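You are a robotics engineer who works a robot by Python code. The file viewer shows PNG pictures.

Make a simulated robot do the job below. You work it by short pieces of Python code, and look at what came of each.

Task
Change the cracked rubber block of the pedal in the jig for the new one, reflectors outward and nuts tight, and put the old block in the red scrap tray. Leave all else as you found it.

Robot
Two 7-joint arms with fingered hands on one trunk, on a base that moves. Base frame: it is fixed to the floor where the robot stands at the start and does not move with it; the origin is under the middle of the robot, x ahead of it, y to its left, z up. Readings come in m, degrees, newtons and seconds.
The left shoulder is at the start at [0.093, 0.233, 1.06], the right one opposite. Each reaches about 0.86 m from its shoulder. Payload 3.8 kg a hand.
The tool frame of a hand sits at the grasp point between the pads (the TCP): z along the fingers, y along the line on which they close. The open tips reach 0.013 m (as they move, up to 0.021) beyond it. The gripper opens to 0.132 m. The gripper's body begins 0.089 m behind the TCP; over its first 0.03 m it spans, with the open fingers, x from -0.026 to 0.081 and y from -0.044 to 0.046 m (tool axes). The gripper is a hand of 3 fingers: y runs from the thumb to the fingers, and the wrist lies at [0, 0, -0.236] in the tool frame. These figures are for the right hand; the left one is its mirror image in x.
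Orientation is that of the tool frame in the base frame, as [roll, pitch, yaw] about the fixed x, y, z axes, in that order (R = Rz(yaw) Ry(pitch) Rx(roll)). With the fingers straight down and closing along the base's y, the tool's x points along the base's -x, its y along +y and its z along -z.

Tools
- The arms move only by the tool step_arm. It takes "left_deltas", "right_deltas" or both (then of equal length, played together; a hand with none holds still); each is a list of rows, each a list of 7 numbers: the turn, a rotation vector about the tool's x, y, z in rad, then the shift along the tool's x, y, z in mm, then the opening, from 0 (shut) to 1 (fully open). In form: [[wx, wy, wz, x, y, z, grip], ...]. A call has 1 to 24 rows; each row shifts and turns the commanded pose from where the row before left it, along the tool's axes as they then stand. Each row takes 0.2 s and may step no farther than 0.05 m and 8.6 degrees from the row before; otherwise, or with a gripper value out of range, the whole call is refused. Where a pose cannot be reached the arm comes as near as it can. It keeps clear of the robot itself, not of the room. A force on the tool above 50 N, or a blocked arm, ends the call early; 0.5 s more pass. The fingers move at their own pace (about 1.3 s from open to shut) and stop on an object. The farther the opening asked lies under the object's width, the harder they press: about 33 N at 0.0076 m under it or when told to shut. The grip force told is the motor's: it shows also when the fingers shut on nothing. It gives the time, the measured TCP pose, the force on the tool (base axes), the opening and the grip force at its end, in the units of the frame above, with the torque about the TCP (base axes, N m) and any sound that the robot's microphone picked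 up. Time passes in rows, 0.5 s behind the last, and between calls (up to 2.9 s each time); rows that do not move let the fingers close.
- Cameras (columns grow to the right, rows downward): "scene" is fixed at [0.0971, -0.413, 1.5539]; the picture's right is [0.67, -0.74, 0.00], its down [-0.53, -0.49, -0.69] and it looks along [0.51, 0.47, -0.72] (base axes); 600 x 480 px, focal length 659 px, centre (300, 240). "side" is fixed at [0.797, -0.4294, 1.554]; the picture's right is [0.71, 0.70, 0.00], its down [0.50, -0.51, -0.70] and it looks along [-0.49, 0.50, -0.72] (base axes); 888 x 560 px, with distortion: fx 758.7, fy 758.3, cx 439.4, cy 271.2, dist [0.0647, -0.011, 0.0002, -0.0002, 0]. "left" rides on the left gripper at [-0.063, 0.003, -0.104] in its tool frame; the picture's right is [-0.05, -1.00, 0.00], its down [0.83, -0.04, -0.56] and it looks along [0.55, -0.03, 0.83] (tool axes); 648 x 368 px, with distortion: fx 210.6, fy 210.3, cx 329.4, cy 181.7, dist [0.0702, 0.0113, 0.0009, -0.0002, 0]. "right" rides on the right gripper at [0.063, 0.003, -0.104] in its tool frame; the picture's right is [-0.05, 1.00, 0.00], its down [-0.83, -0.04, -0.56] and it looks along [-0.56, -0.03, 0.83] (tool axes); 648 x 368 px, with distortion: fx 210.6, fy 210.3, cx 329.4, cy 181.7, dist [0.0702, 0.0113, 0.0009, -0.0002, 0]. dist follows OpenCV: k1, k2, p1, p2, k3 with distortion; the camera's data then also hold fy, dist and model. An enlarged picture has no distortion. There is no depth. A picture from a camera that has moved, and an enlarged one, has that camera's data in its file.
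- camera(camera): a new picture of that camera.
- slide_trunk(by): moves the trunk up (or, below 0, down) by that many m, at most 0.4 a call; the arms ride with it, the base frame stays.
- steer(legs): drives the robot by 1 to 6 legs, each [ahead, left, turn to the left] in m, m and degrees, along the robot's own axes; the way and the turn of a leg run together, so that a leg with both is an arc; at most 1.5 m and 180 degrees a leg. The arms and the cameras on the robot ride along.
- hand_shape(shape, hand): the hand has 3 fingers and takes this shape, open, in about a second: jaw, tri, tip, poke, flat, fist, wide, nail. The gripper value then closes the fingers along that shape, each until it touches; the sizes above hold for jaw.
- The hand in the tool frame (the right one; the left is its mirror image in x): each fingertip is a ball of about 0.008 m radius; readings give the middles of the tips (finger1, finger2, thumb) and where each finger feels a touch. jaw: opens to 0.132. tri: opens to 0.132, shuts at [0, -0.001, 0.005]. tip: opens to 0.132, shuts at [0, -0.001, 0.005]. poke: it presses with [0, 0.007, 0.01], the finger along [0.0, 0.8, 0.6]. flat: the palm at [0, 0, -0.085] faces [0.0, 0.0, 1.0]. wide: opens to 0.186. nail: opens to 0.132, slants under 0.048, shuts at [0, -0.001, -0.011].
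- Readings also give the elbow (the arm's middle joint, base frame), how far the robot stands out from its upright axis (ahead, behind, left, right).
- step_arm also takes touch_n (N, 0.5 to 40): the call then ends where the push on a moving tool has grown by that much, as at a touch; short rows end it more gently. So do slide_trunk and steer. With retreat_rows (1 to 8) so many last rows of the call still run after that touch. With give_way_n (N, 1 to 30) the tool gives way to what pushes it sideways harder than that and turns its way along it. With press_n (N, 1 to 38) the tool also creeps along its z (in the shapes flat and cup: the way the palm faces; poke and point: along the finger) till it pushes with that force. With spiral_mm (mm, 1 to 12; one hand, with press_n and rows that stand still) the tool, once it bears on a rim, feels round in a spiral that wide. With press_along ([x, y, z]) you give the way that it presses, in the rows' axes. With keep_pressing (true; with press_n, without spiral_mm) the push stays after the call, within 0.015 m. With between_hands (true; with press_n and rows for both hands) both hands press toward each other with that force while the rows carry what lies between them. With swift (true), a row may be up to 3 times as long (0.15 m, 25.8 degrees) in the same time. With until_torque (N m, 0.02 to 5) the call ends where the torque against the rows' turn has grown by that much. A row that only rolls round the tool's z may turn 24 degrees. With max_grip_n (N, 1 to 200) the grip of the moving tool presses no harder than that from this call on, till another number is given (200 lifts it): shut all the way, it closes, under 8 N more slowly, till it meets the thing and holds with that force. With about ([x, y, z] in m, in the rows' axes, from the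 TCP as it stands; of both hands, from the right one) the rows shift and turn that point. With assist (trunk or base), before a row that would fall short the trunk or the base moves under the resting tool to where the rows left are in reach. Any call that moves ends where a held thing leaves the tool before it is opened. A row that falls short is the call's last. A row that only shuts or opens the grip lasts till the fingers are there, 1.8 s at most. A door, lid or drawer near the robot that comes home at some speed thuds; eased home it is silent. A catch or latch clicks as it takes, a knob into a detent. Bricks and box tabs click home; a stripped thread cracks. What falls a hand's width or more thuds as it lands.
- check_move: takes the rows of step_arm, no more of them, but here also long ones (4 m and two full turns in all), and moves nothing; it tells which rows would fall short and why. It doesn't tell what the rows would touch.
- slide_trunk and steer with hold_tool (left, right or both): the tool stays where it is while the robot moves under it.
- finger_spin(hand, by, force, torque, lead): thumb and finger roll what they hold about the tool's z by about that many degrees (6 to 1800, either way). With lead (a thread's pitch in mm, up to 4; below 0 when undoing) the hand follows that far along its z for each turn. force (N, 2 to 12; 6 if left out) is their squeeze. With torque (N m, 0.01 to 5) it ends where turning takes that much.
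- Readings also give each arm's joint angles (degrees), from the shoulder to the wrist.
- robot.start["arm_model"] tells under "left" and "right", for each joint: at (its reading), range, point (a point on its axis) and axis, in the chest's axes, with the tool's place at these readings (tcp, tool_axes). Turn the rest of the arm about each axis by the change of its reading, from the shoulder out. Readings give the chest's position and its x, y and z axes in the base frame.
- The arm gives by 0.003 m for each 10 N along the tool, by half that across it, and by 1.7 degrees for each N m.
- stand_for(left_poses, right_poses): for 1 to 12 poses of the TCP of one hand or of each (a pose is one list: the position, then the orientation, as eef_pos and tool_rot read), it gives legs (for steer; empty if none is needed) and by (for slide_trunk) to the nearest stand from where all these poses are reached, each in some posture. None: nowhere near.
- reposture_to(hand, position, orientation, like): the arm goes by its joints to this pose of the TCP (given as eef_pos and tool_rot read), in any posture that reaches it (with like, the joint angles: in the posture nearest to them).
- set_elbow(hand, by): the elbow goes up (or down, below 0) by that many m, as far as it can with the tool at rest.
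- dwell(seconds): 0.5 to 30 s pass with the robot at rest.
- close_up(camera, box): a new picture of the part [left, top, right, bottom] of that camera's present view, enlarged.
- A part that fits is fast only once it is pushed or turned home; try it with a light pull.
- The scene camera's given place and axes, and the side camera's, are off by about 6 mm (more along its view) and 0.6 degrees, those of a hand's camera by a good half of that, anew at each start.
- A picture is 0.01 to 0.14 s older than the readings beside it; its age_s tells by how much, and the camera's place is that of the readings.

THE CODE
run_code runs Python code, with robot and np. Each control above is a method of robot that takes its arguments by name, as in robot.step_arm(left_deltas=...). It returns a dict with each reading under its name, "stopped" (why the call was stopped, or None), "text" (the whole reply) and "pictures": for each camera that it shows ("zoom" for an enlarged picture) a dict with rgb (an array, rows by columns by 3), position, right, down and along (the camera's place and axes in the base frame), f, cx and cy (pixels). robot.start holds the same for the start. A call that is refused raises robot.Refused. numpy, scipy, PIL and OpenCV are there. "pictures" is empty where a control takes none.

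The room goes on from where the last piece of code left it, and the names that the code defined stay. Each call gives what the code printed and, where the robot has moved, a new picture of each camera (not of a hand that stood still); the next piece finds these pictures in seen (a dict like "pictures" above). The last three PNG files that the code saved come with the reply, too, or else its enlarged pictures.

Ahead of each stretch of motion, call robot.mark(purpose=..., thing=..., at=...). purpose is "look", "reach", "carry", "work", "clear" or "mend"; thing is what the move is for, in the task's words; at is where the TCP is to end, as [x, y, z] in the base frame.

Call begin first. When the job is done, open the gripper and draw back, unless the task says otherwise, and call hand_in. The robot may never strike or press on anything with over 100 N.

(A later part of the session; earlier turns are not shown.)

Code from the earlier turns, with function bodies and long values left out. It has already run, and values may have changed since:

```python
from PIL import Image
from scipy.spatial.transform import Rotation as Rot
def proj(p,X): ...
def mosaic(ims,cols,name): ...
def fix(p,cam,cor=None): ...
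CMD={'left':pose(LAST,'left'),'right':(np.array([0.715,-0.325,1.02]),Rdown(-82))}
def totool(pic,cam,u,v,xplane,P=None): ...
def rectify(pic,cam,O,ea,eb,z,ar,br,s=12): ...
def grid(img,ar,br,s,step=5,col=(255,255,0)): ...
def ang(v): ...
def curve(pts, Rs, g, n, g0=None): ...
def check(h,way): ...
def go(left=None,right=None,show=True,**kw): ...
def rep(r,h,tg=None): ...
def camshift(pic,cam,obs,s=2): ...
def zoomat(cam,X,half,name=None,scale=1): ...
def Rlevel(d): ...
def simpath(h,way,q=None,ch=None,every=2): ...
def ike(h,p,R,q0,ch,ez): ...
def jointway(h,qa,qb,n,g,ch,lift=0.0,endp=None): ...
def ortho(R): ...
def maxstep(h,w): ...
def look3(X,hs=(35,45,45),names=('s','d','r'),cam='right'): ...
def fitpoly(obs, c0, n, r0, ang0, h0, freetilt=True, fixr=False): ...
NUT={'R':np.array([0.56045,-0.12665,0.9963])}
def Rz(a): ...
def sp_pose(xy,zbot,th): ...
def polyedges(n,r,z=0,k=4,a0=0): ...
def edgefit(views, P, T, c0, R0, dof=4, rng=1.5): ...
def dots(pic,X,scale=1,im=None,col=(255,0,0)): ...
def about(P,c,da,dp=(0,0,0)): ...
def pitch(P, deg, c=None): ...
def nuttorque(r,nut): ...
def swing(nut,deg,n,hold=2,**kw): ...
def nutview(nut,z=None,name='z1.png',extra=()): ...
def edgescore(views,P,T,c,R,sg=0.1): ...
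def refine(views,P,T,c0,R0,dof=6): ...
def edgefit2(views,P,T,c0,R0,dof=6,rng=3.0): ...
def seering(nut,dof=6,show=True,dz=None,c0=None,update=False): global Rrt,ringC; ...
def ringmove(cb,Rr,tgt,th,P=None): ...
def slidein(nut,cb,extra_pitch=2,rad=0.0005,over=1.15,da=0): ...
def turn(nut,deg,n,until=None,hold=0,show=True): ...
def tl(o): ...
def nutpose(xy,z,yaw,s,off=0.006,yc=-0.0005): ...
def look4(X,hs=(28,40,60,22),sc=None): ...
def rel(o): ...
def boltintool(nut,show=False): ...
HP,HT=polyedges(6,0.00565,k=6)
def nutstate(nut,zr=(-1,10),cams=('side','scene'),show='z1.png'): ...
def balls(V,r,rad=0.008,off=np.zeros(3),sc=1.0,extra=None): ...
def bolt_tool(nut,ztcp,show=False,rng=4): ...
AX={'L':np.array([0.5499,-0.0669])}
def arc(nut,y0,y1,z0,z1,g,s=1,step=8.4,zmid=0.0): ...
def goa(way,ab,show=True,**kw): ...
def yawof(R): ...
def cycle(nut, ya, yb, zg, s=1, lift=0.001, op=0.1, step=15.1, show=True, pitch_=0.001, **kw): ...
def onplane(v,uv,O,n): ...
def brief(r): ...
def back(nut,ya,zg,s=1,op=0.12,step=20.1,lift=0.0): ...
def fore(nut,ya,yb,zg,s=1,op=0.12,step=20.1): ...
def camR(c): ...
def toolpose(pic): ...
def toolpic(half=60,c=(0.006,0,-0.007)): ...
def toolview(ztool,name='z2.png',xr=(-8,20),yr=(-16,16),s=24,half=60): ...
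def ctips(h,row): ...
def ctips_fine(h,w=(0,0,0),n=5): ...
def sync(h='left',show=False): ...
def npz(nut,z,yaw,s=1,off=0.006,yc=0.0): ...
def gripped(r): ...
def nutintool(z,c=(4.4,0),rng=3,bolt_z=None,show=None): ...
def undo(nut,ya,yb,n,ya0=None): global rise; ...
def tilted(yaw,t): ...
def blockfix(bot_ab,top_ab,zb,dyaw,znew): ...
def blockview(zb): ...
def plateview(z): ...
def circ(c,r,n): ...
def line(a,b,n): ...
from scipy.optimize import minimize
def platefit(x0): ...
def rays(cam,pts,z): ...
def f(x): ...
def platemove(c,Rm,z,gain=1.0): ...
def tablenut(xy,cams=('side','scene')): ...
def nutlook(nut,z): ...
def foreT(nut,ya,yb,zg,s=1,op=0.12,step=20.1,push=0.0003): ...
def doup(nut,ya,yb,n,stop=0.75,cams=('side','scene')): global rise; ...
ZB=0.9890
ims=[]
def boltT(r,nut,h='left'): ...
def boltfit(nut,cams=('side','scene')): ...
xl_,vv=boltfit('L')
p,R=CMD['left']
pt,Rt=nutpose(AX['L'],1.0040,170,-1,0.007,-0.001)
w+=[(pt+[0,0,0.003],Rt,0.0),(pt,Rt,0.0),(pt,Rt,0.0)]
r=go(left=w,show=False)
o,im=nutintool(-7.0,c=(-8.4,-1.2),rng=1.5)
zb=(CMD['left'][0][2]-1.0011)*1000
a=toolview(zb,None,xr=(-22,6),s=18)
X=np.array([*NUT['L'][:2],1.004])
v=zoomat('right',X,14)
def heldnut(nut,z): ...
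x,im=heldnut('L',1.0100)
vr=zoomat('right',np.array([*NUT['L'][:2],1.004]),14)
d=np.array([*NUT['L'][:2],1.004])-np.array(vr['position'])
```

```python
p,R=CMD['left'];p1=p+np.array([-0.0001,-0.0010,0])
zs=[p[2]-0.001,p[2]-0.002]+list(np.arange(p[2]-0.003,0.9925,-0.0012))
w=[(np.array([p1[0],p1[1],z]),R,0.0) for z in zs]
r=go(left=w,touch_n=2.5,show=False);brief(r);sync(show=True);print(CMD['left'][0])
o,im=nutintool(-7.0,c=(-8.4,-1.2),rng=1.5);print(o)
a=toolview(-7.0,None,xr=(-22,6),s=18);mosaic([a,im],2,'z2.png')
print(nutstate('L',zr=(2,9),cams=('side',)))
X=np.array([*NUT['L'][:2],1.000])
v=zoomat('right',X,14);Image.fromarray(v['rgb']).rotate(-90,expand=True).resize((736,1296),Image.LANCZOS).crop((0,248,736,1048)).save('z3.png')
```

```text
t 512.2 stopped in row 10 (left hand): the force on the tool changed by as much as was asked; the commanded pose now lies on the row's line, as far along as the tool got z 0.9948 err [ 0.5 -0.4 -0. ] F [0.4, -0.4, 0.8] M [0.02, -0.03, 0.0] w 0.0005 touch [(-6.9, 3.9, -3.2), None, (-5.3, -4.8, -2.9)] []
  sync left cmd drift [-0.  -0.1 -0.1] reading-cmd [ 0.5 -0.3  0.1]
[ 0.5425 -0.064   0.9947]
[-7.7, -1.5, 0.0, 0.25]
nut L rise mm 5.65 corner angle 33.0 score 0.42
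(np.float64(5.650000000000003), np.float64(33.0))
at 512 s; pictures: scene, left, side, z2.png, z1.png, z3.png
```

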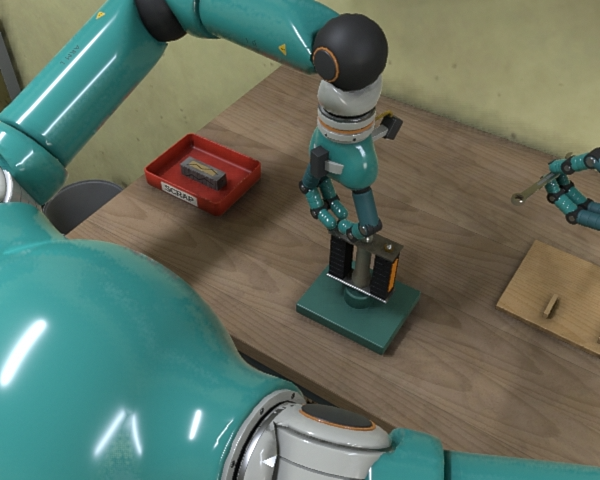

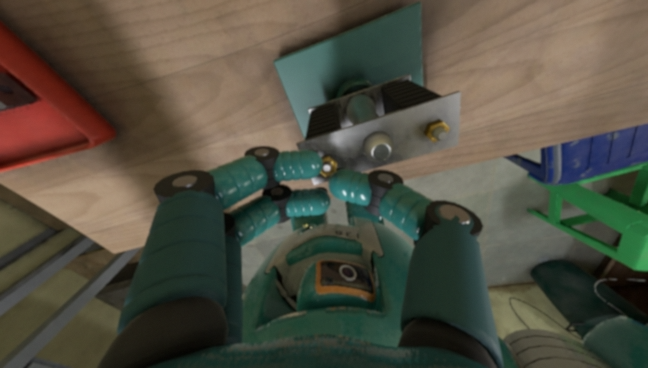

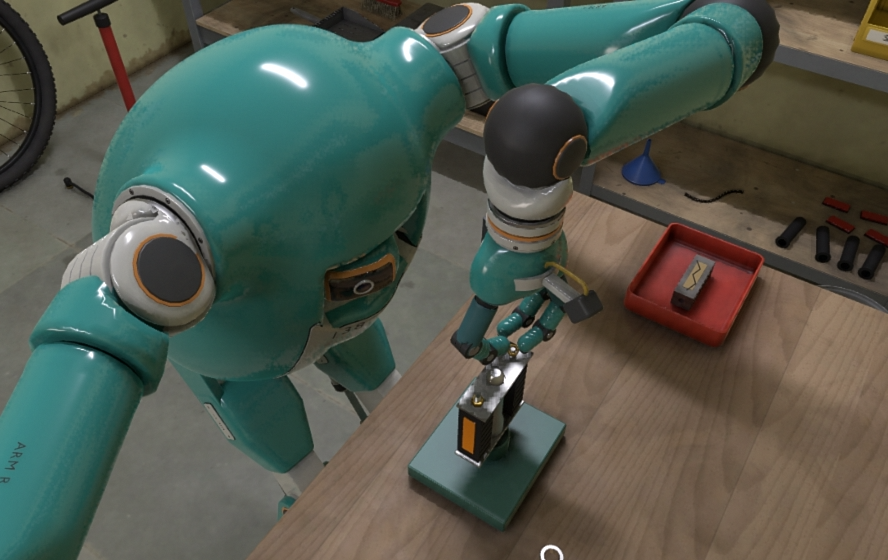

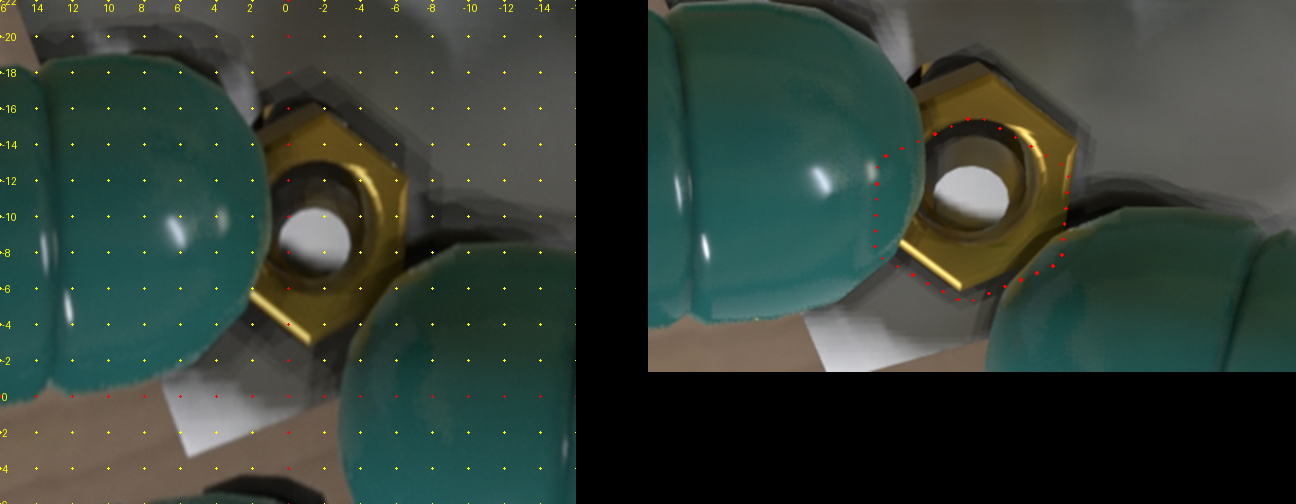

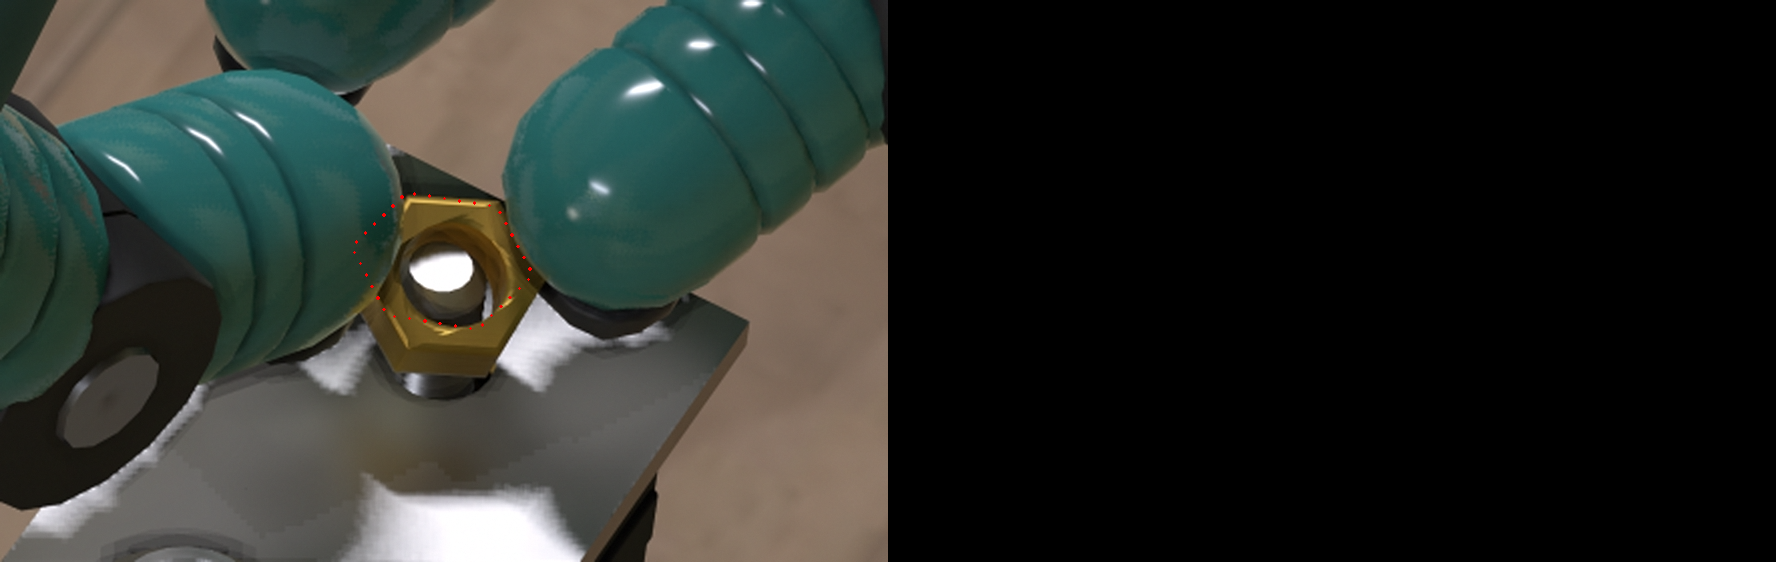

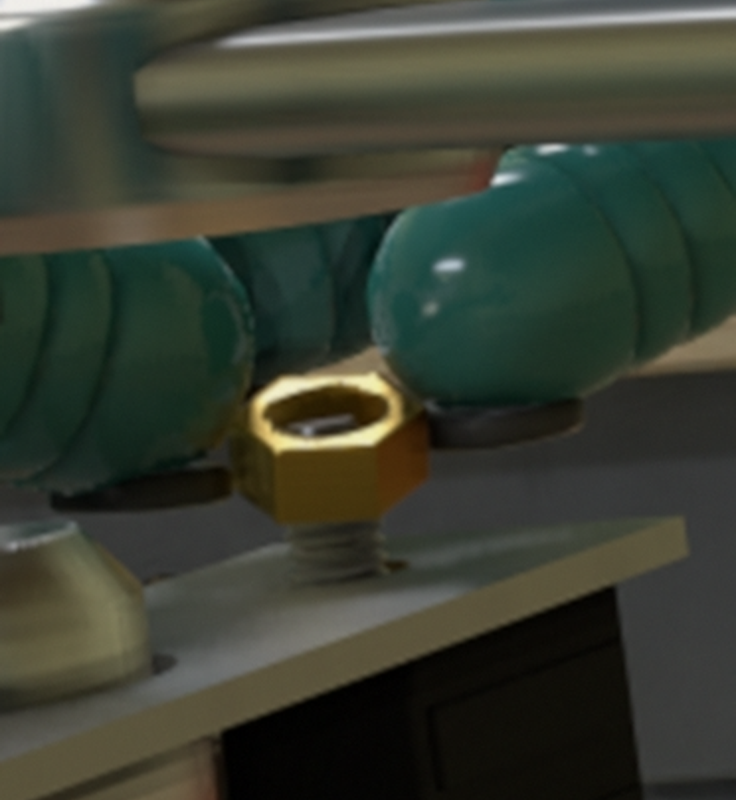

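```python
X=np.array([*NUT['L'][:2],1.000])
vs=fix(zoomat('side',X,22),'side');Image.fromarray(vs['rgb']).save('z1.png')
q=toolpic(24,(-0.009,-0.001,-0.007));Image.fromarray(q['rgb']).resize((1296,736),Image.LANCZOS).save('z2.png')
print(q['rgb'].shape,vs['rgb'].shape)
```

```text
(372, 648, 3) (562, 888, 3)
at 512 s; pictures: z1.png, z2.png
```

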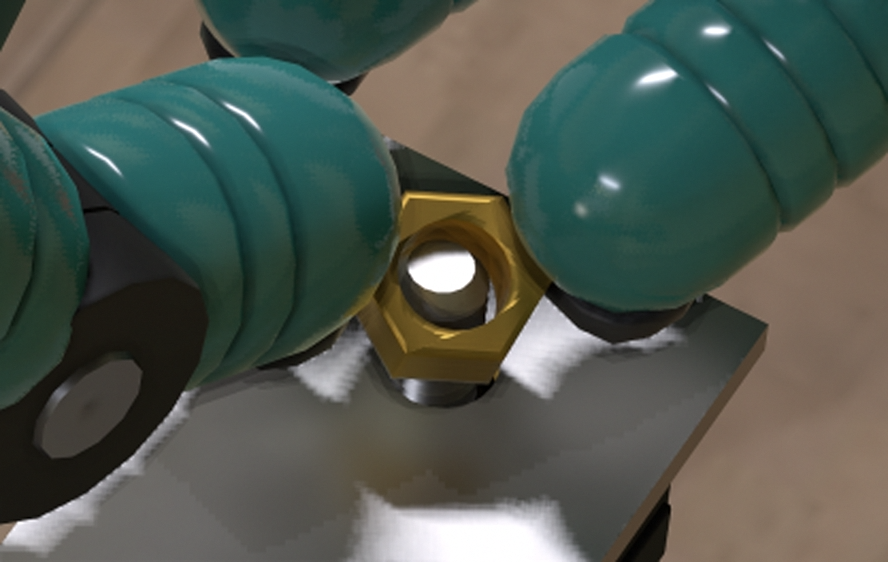

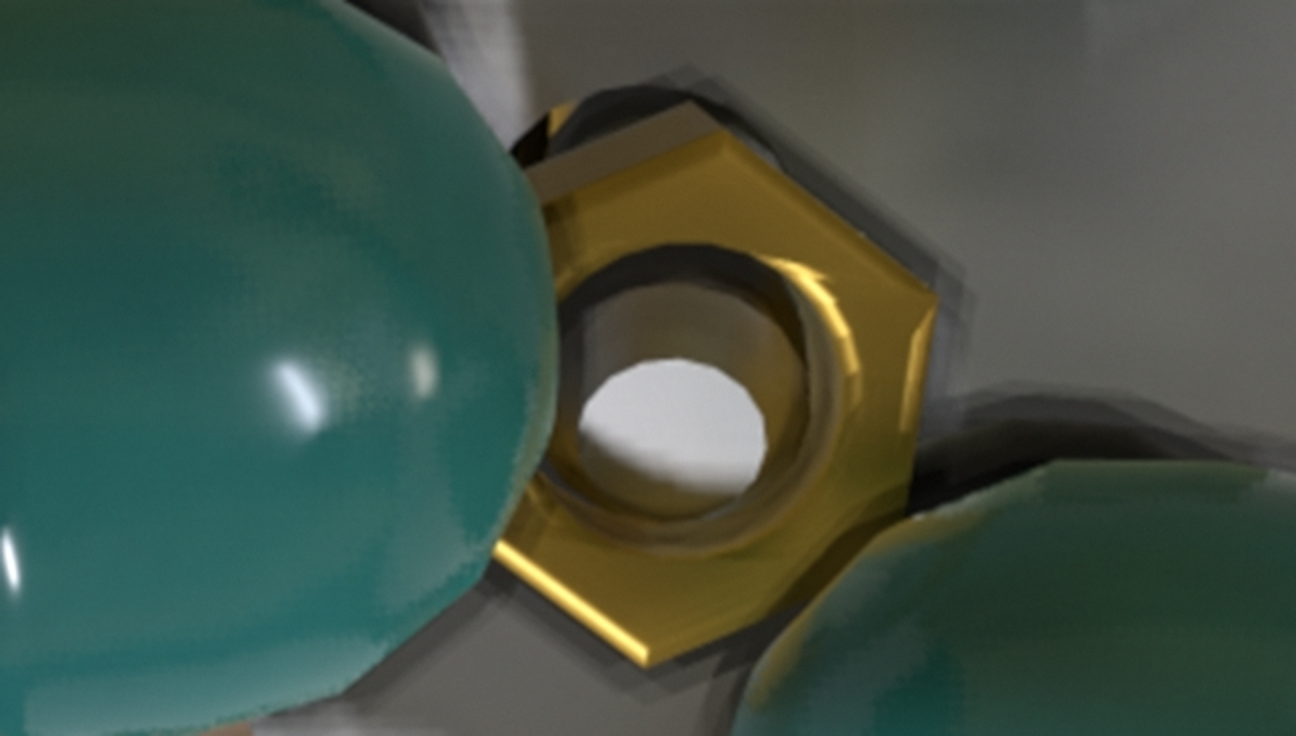

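```python
def tiltfit(nut,zs=(3,7),show='z1.png'):
    X0=NUT[nut].copy();v=fix(zoomat('side',X0+[0,0,0.004],30),'side')
    def RR(x): return Rot.from_rotvec(np.radians([x[3],x[4],0])).as_matrix()@Rz(x[5])
    def sc(x):
        c=X0+np.array(x[:3])/1000;R=RR(x)
        return edgescore([v],HP,HT,c,R,0.12)[0]+0.6*edgescore([v],HP,HT,c-R[:,2]*0.0046,R,0.12)[0]
    return v,RR,sc
v,RR,sc=tiltfit('L')
# corners seen in the side close-up (z1, 22 px half): solve with them
vs=fix(zoomat('side',np.array([*NUT['L'][:2],1.000]),22),'side')
obs=np.array([[503,196],[548,284],[503,352],[406,349],[404,193]]);obsb=np.array([[495,384],[394,378]])
from scipy.optimize import least_squares
rc=np.linalg.norm(HP,axis=1).max();print(rc)
def mod(x):
    c=NUT['L']+np.array(x[:3])/1000;R=RR(x)
    an=np.radians([60,0,-60,-120,120]);P=np.stack([np.cos(an),np.sin(an),0*an],1)*0.00577
    Pb=P[2:4]-[0,0,0.0047]
    return proj(vs,c+P@R.T),proj(vs,c+Pb@R.T)
for z in (4.5,5.0,5.5):
    f=lambda x:np.r_[(mod([x[0],x[1],z,*x[2:]])[0]-obs).ravel(),(mod([x[0],x[1],z,*x[2:]])[1]-obsb).ravel()]
    s=least_squares(f,[0,0,0,15,40]);x=s.x;R=RR([0,0,0,*x[2:]]);print(z,np.round(x,2),'rms',np.sqrt(np.mean(s.fun**2)).round(1),'mid',np.round(np.array([x[0],x[1],z])-2.35*R[:,2],2))
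```

```text
0.005429914888324166
4.5 [ 0.6   0.47  9.44 11.79 41.62] rms 2.3 mid [0.12 0.85 2.23]
5.0 [ 0.82  0.14  9.41 11.77 41.62] rms 2.3 mid [0.34 0.53 2.73]
5.5 [ 1.04 -0.18  9.37 11.76 41.63] rms 2.3 mid [0.56 0.2  3.23]
at 512 s; pictures: 1936_zoom.png, 1937_zoom.png
```

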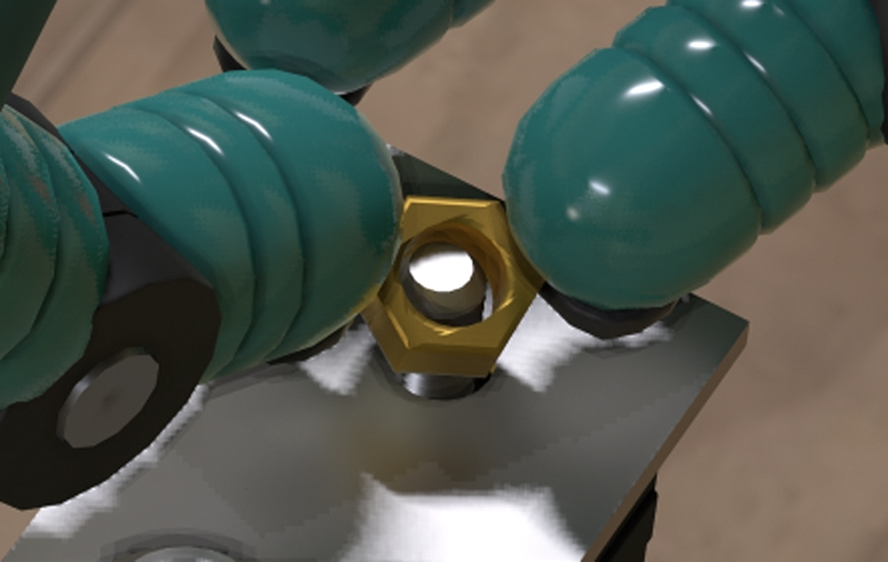

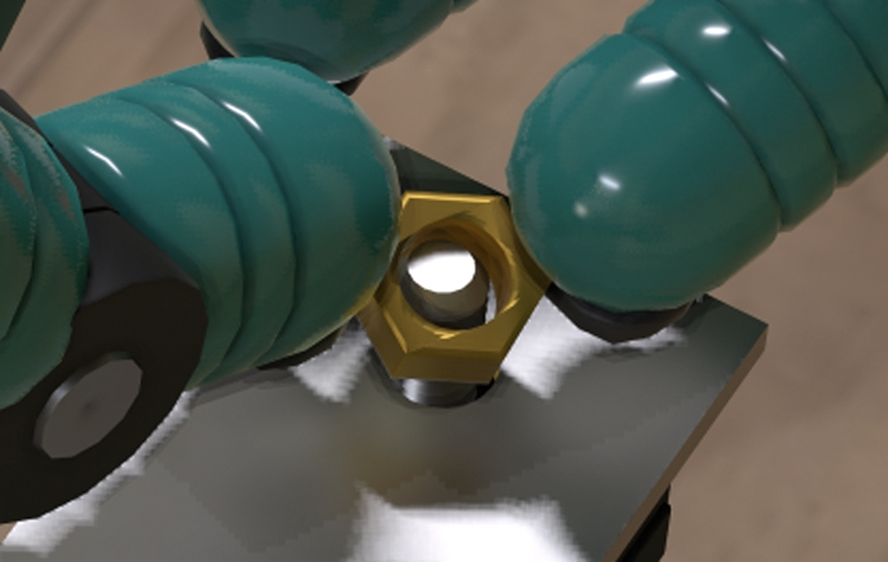

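```python
robot.mark(purpose='mend',thing='left nut',at=[float(x) for x in npz('L',0.9935,170,-1)[0]])
p,R=CMD['left']
r=go(left=[(p,R,0.11),(p,R,0.11)],show=False);brief(r);sync(show=True);print(CMD['left'][0])
o,im=nutintool(-6.0,c=(-8.4,-1.2),rng=1.5);print(o)
a=toolview(-6.0,None,xr=(-22,6),s=18);mosaic([a,im],2,'z2.png')
print(nutstate('L',zr=(2,7),cams=('side',)))
X=np.array([*NUT['L'][:2],1.000])
v=zoomat('right',X,14);Image.fromarray(v['rgb']).rotate(-90,expand=True).resize((736,1296),Image.LANCZOS).crop((0,248,736,1048)).save('z3.png')
```

```text
t 513.6 None z 0.9947 err [ 0.9  1.  -0.5] F [-1.1, -0.3, 0.1] M [0.0, 0.01, 0.02] w 0.014 touch [] []
  sync left cmd drift [-0.  0. -0.] reading-cmd [ 0.9  1.  -0.4]
[ 0.5425 -0.064   0.9946]
[-7.7, -2.3, 3.0, 0.42]
nut L rise mm 4.4 corner angle 48.0 score 0.63
(np.float64(4.400000000000002), np.float64(48.0))
at 514 s; pictures: scene, left, side, z2.png, z1.png, z3.png
```

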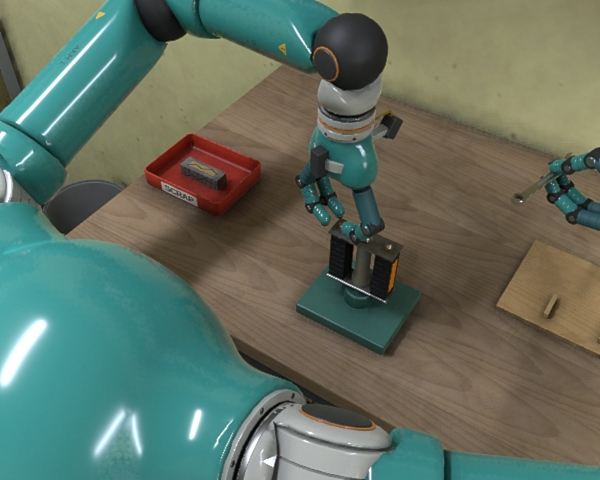

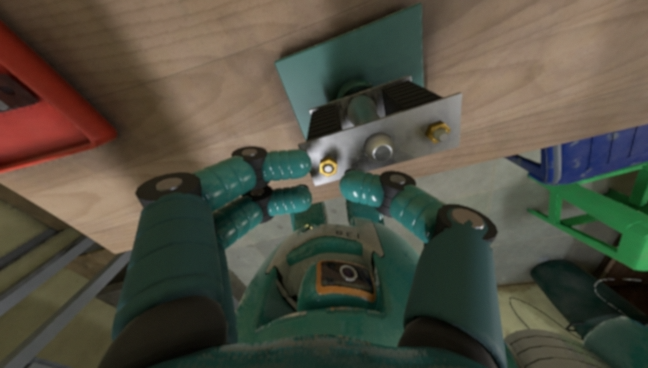

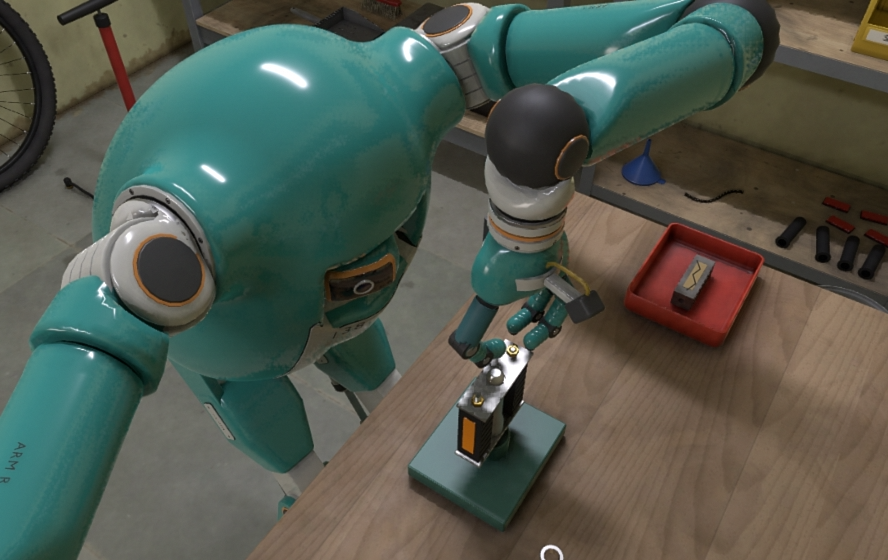

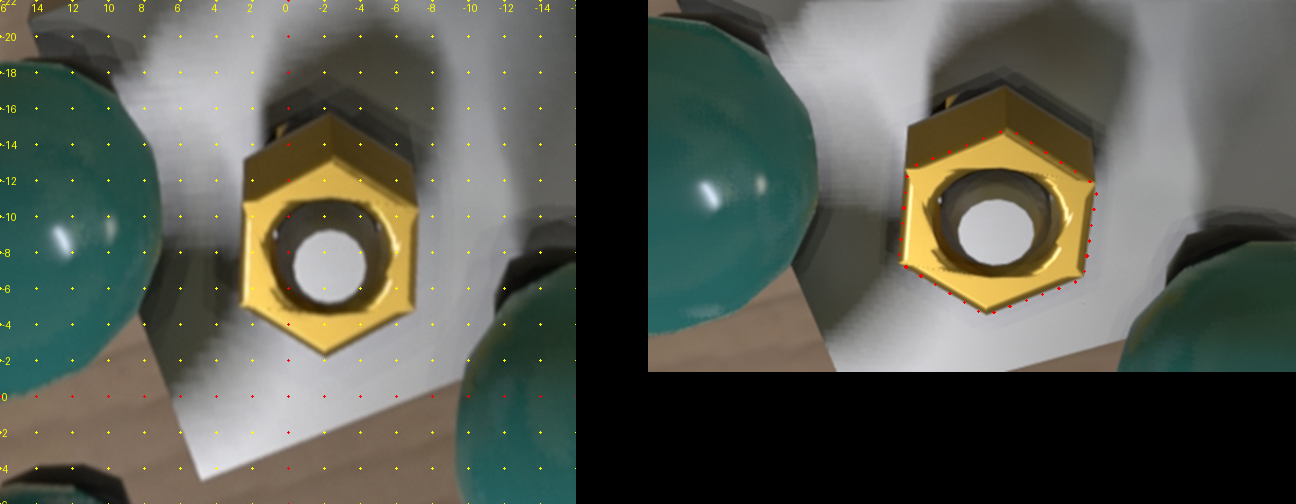

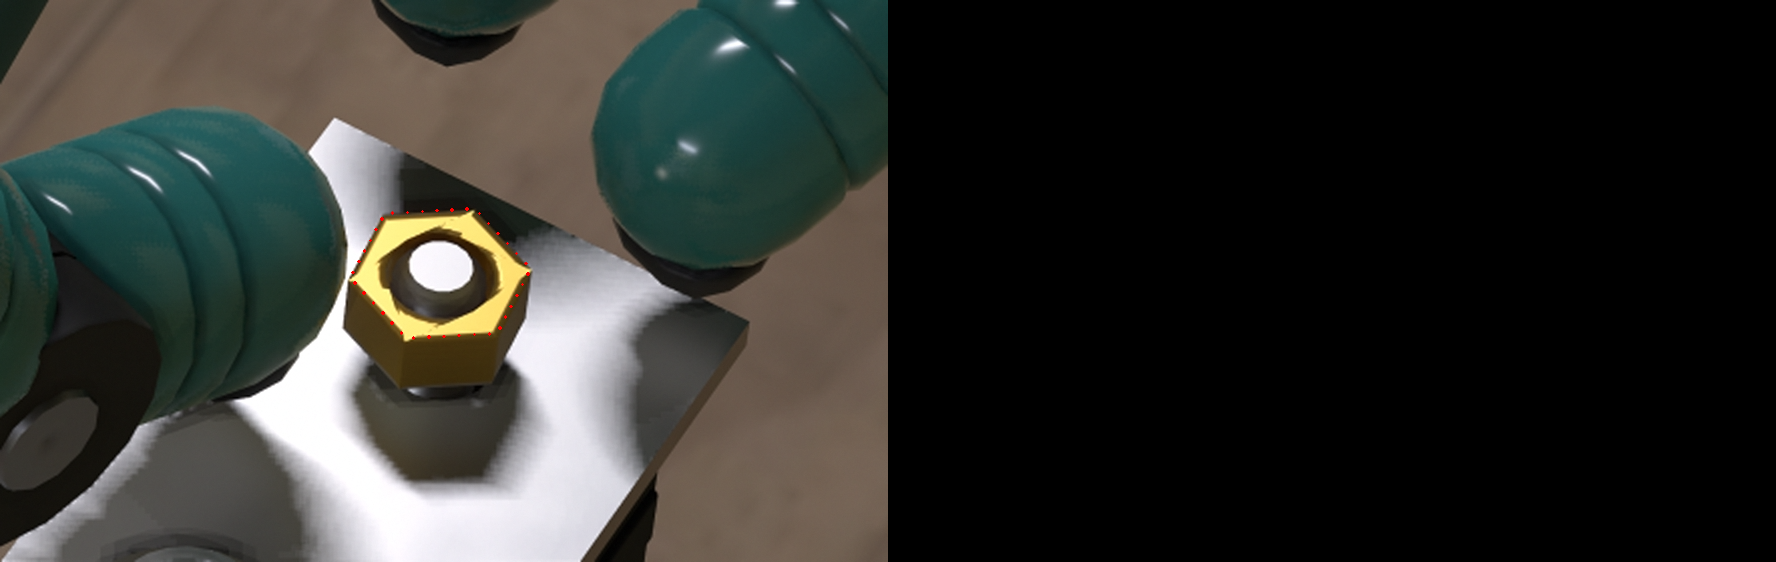

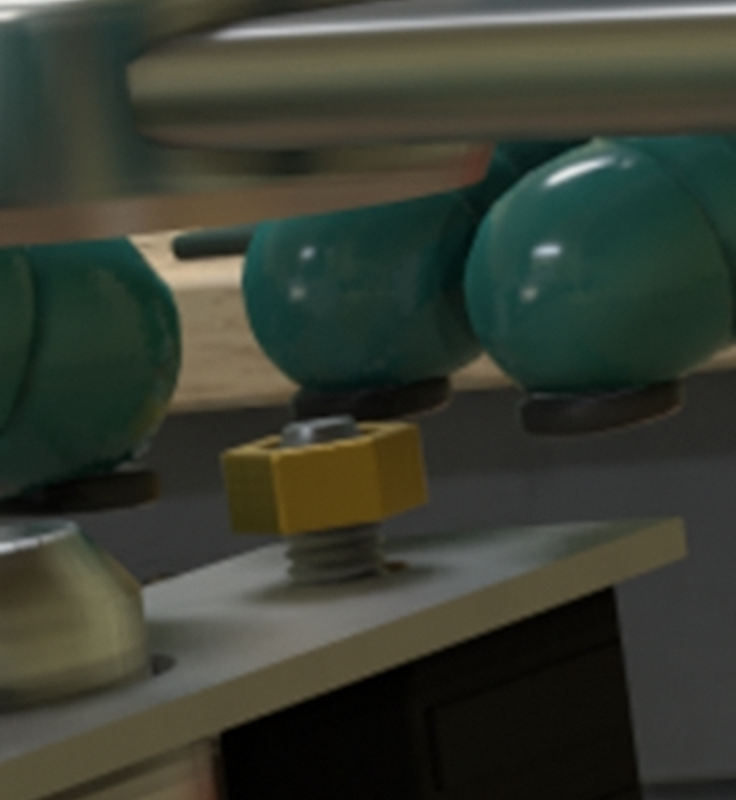

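```python
robot.mark(purpose='work',thing='left nut',at=[float(x) for x in npz('L',0.9930,50,-1)[0]])
AX['L']=NUT['L'][:2]+np.array([-0.0011,-0.0009]);rise=4.3
zg=ZB+rise/1000
w=[npz('L',zg,170,-1)+(0.09,),npz('L',zg,170,-1)+(0.0,)]+arc('L',170,50,zg,zg-0.00033-0.0004,0.0,-1,8.4)
print(check('left',w))
r=go(left=w,show=False);brief(r);sync(show=True)
o,im=nutintool(-6.9,c=(-8.0,-0.8),rng=1.8,bolt_z=(0,2.5));print(o)
a=toolview(-6.9,None,xr=(-22,6),s=18);mosaic([a,im],2,'z2.png')
print(nutstate('L',zr=(2,7),cams=('side','scene')))
X=np.array([*NUT['L'][:2],1.000])
v=zoomat('right',X,14);Image.fromarray(v['rgb']).rotate(-90,expand=True).resize((736,1296),Image.LANCZOS).crop((0,248,736,1048)).save('z3.png')
```

```text
every row is in reach
left fingertips at the last pose, as now bent (base frame): [[0.556, -0.081, 1.004], [0.572, -0.063, 1.004], [0.539, -0.052, 1.005]]
t 518.2 None z 0.9926 err [-0.6 -0.4  1.5] F [-1.1, 3.1, 1.7] M [-0.05, 0.04, -0.01] w 0.0008 touch [(-6.4, 5.3, -2.6), None, (-4.3, -5.4, -3.3)] []
  sync left cmd drift [-0.2 -0.6  0.7] reading-cmd [-0.4  0.2  0.8]
[-7.5, -0.6, -1.0, 0.28, 3.75, 0.28]
nut L rise mm 3.45 corner angle 53.0 score 0.48
(np.float64(3.450000000000001), np.float64(53.0))
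at 518 s; pictures: scene, left, side, z2.png, z1.png, z3.png
```

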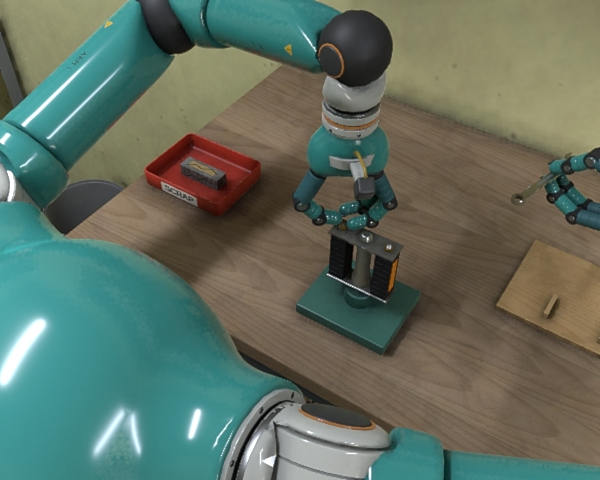

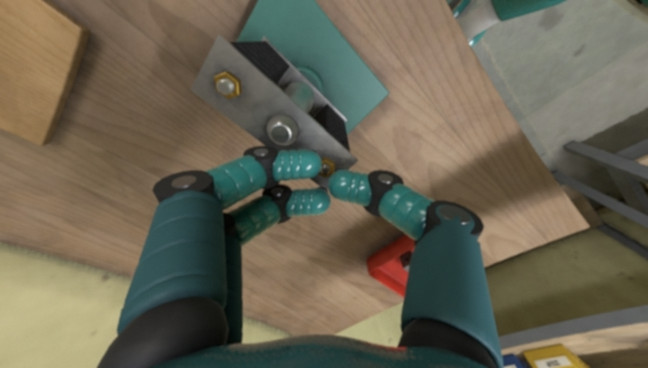

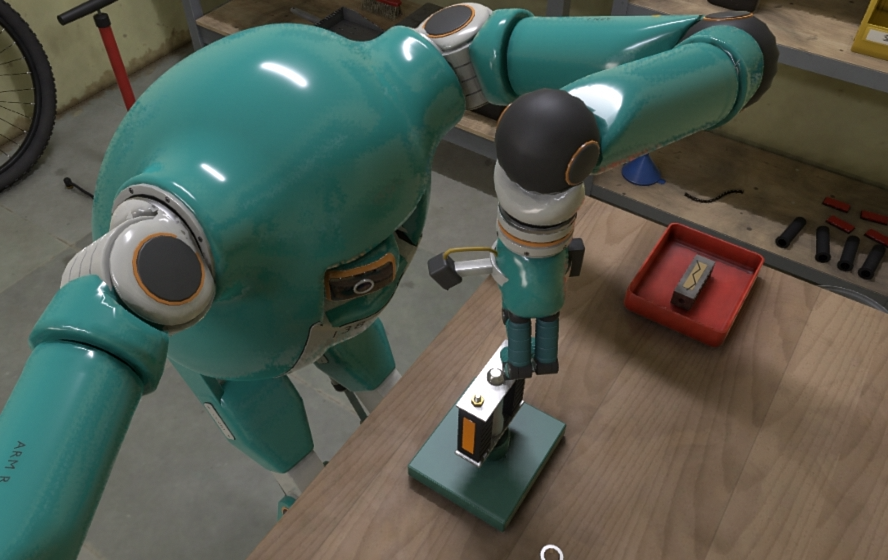

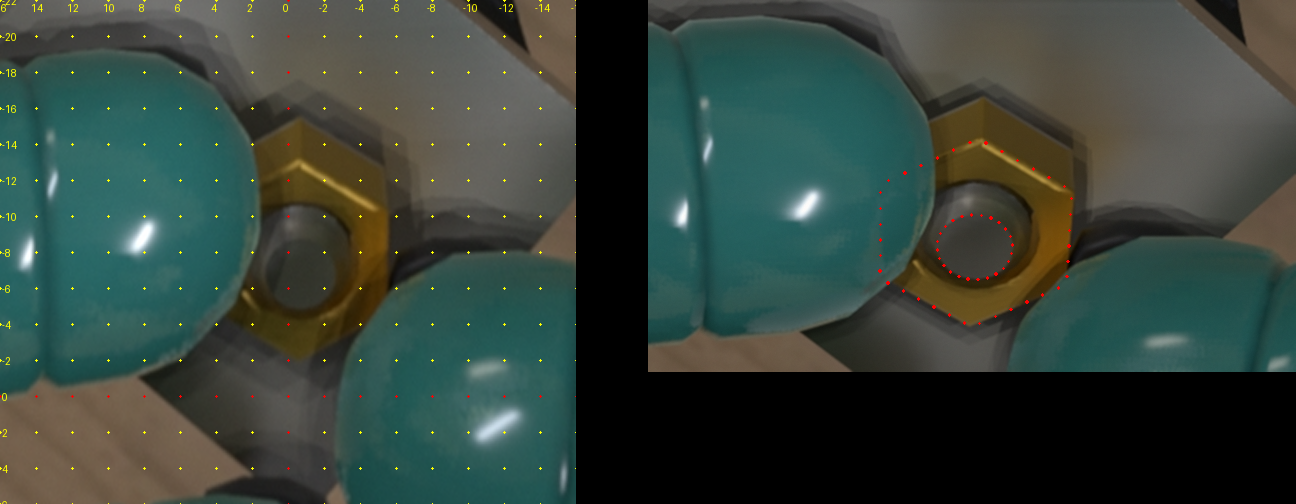

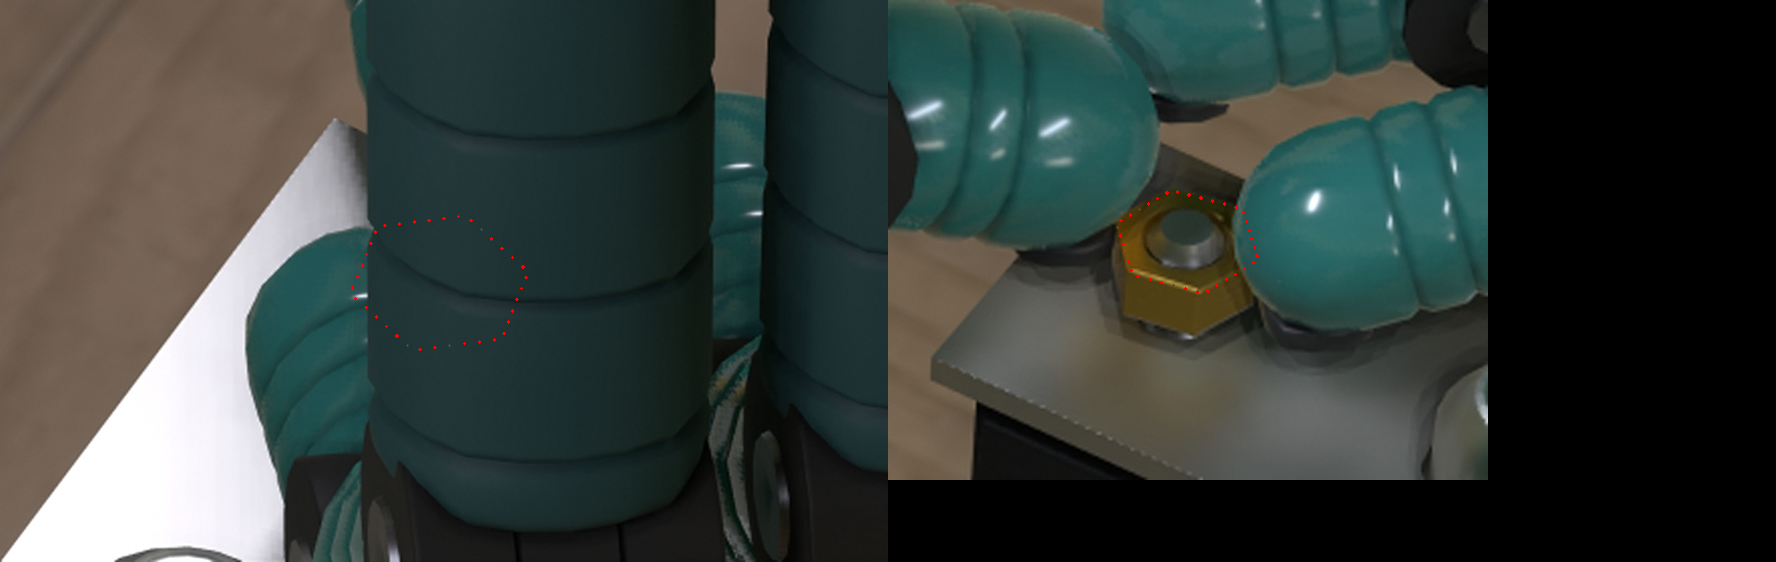

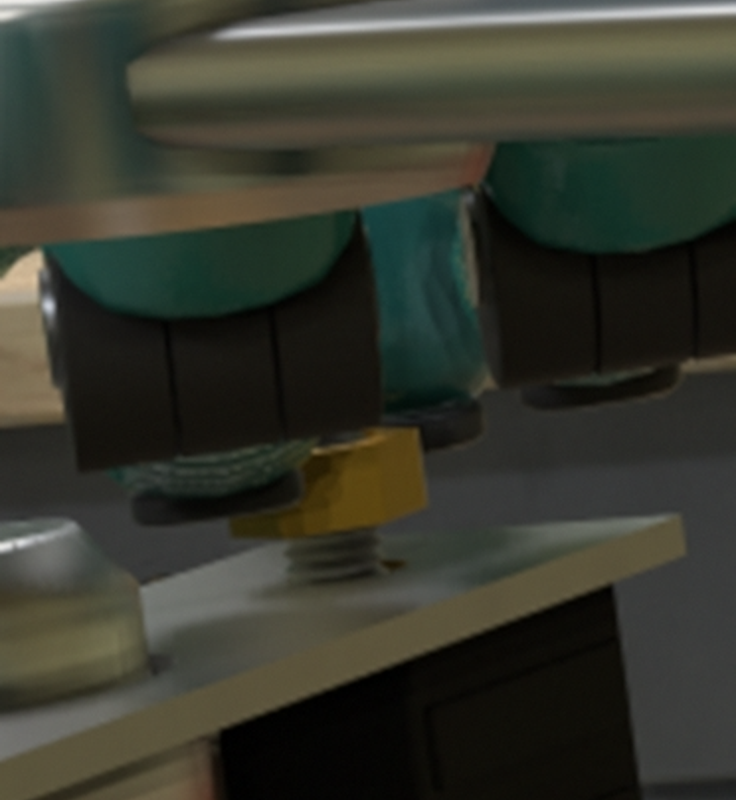

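```python
AX['L']=NUT['L'][:2]+np.array([-0.0011,-0.0005]);rise=3.85
def look_open(nut,ex,cams=('side',)):
    m,a=nutstate(nut,zr=(ex-0.8,ex+0.9),show=None,cams=cams)
    zt=(CMD['left'][0][2]-NUT[nut][2])*1000-ex
    o,im=nutintool(zt,c=(-7.6,-0.6),rng=2.4);print('    expected',round(ex,2),'zt',round(zt,1),'in tool',o)
    ims.append(toolview(zt,None,xr=(-22,6),s=10));return m,a,o
def doup2(nut,ya,yb,n,stop=0.75,s=-1):
    global rise
    for k in range(n):
        r=go(left=foreT(nut,ya,yb,ZB+rise/1000,s),swift=True,show=False);brief(r);sync()
        o,im=nutintool(-6.9,c=(-7.6,-0.6),rng=1.5);print('    held',o)
        ims.append(toolview(-6.9,None,xr=(-22,6),s=10))
        if r['stopped']: return False
        ex=rise-abs(yb-ya)/360
        r=go(left=back(nut,ya,ZB+ex/1000,s,lift=max(0,0.001-ex/2000)),swift=True,show=False);sync()
        m,a,o=look_open(nut,ex)
        rise=0.5*(m+ex) if abs(m-ex)<0.25 else m
        if r['stopped'] or abs(m-ex)>0.3 or abs(o[0]+7.6)>2.0 or abs(o[1]+0.6)>2.0: return False
        if rise<stop: return True
    return True
ims=[]
r=go(left=back('L',172,ZB+rise/1000,-1),swift=True,show=False);brief(r);sync(show=True)
m,a,o=look_open('L',rise);mosaic(ims,1,'z2.png');print(nutstate('L',zr=(2,7),cams=('side',)))
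```

```text
t 521.2 None z 0.9928 err [2.1 0.8 1. ] F [0.4, 0.2, -0.2] M [0.01, 0.0, 0.0] w 0.0154 touch [] []
  sync left cmd drift [ 0.1 -0.2  0. ] reading-cmd [2. 1. 1.]
nut L rise mm 4.0 corner angle 48.0 score 0.62
    expected 3.85 zt -7.1 in tool [-7.2, -1.6, 3.0, 0.42]
nut L rise mm 4.0 corner angle 48.0 score 0.62
(np.float64(4.000000000000002), np.float64(48.0))
at 521 s; pictures: scene, left, side, z2.png, z1.png
```

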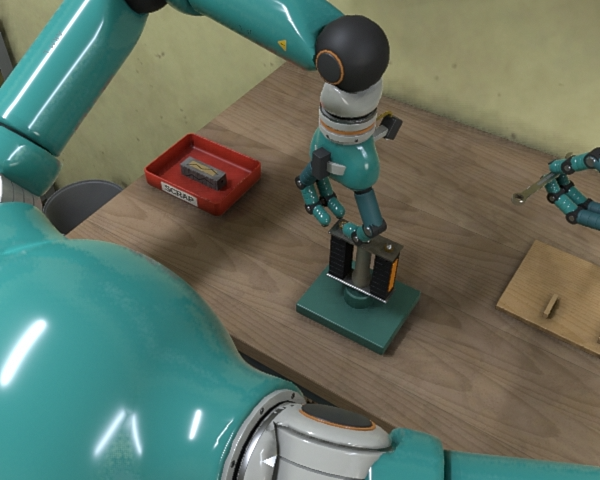

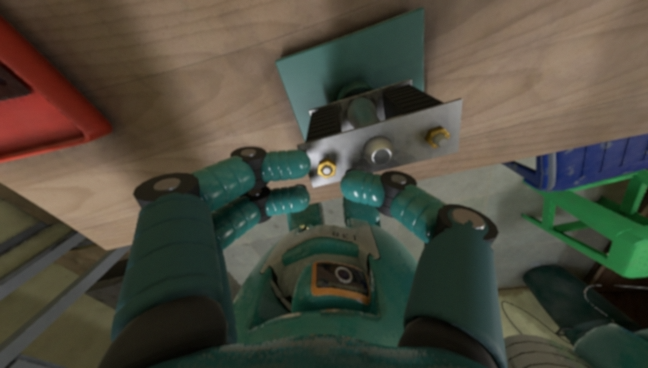

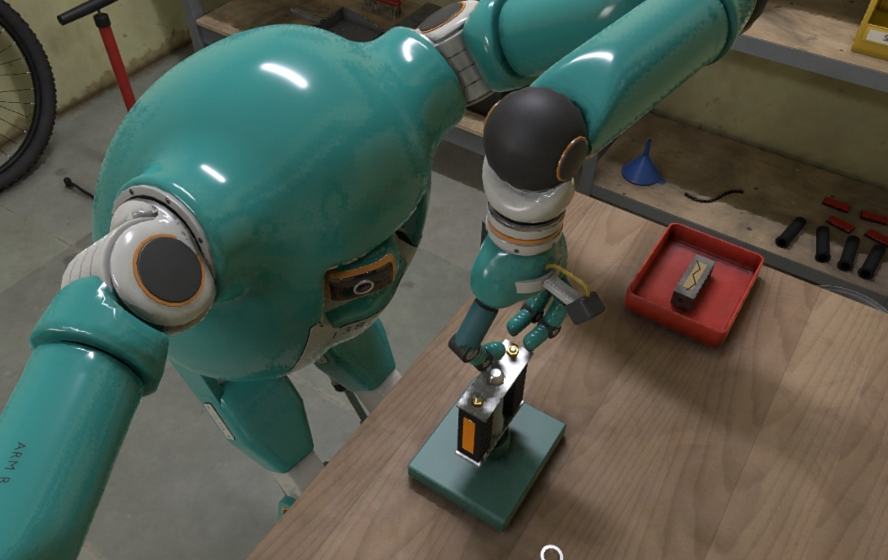

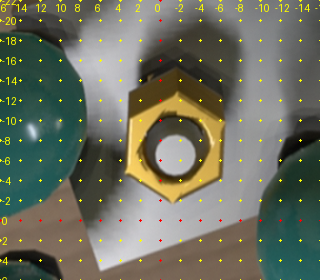

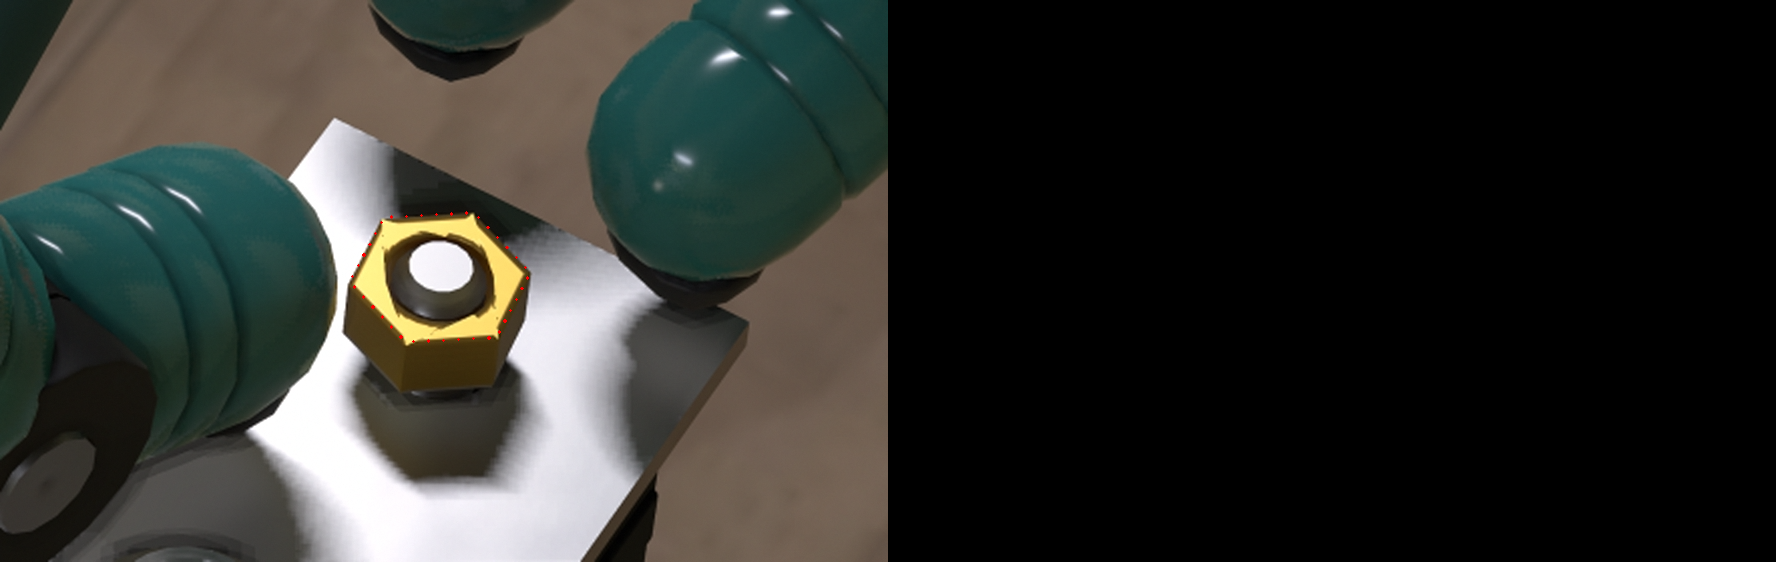

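```python
rise=3.95;ims=[]
ok=doup2('L',170,50,4);print(ok,rise);mosaic(ims,4,'z2.png')
```

```text
t 524.1 None z 0.9923 err [ 0.5 -0.9  1.7] F [-2.2, -1.9, 2.2] M [-0.01, -0.01, -0.02] w 0.0017 touch [(-7.2, 5.3, -3.2), None, (-5.0, -5.4, -4.2)] []
    held [-7.5, -0.7, 0.0, 0.27]
nut L rise mm 3.72 corner angle 48.0 score 0.61
    expected 3.62 zt -7.1 in tool [-7.1, -0.6, 3.0, 0.44]
t 529.9 None z 0.992 err [0.4 0.6 1.3] F [-2.6, 0.1, 2.0] M [-0.02, 0.02, -0.01] w 0.0007 touch [(-7.1, 4.1, -3.3), None, (-3.9, -5.3, -4.5)] []
    held [-7.3, -0.4, 1.0, 0.26]
nut L rise mm 3.33 corner angle 49.0 score 0.62
    expected 3.33 zt -7.1 in tool [-8.0, -0.5, 2.0, 0.44]
t 535.8 None z 0.9917 err [ 0.1  0.4 -0.2] F [-2.4, 0.1, 0.9] M [-0.05, -0.02, -0.02] w 0.0017 touch [(-7.4, 3.9, -3.9), None, (-4.4, -4.8, -4.2)] []
    held [-7.3, -0.5, -8.0, 0.25]
nut L rise mm 3.0 corner angle 49.0 score 0.61
    expected 3.0 zt -7.2 in tool [-6.8, 0.6, 2.0, 0.46]
t 541.7 None z 0.9914 err [-0.7  0.6 -0.1] F [-4.0, 0.6, -0.5] M [0.01, -0.01, -0.01] w 0.0013 touch [(-7.2, 5.8, -2.5), None, (-5.1, -5.7, -3.6)] []
    held [-6.9, -0.4, 1.0, 0.25]
nut L rise mm 2.67 corner angle 47.0 score 0.61
    expected 2.67 zt -7.2 in tool [-7.7, 0.4, 2.0, 0.43]
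True 2.666666666666667
at 545 s; pictures: scene, side, z2.png
```

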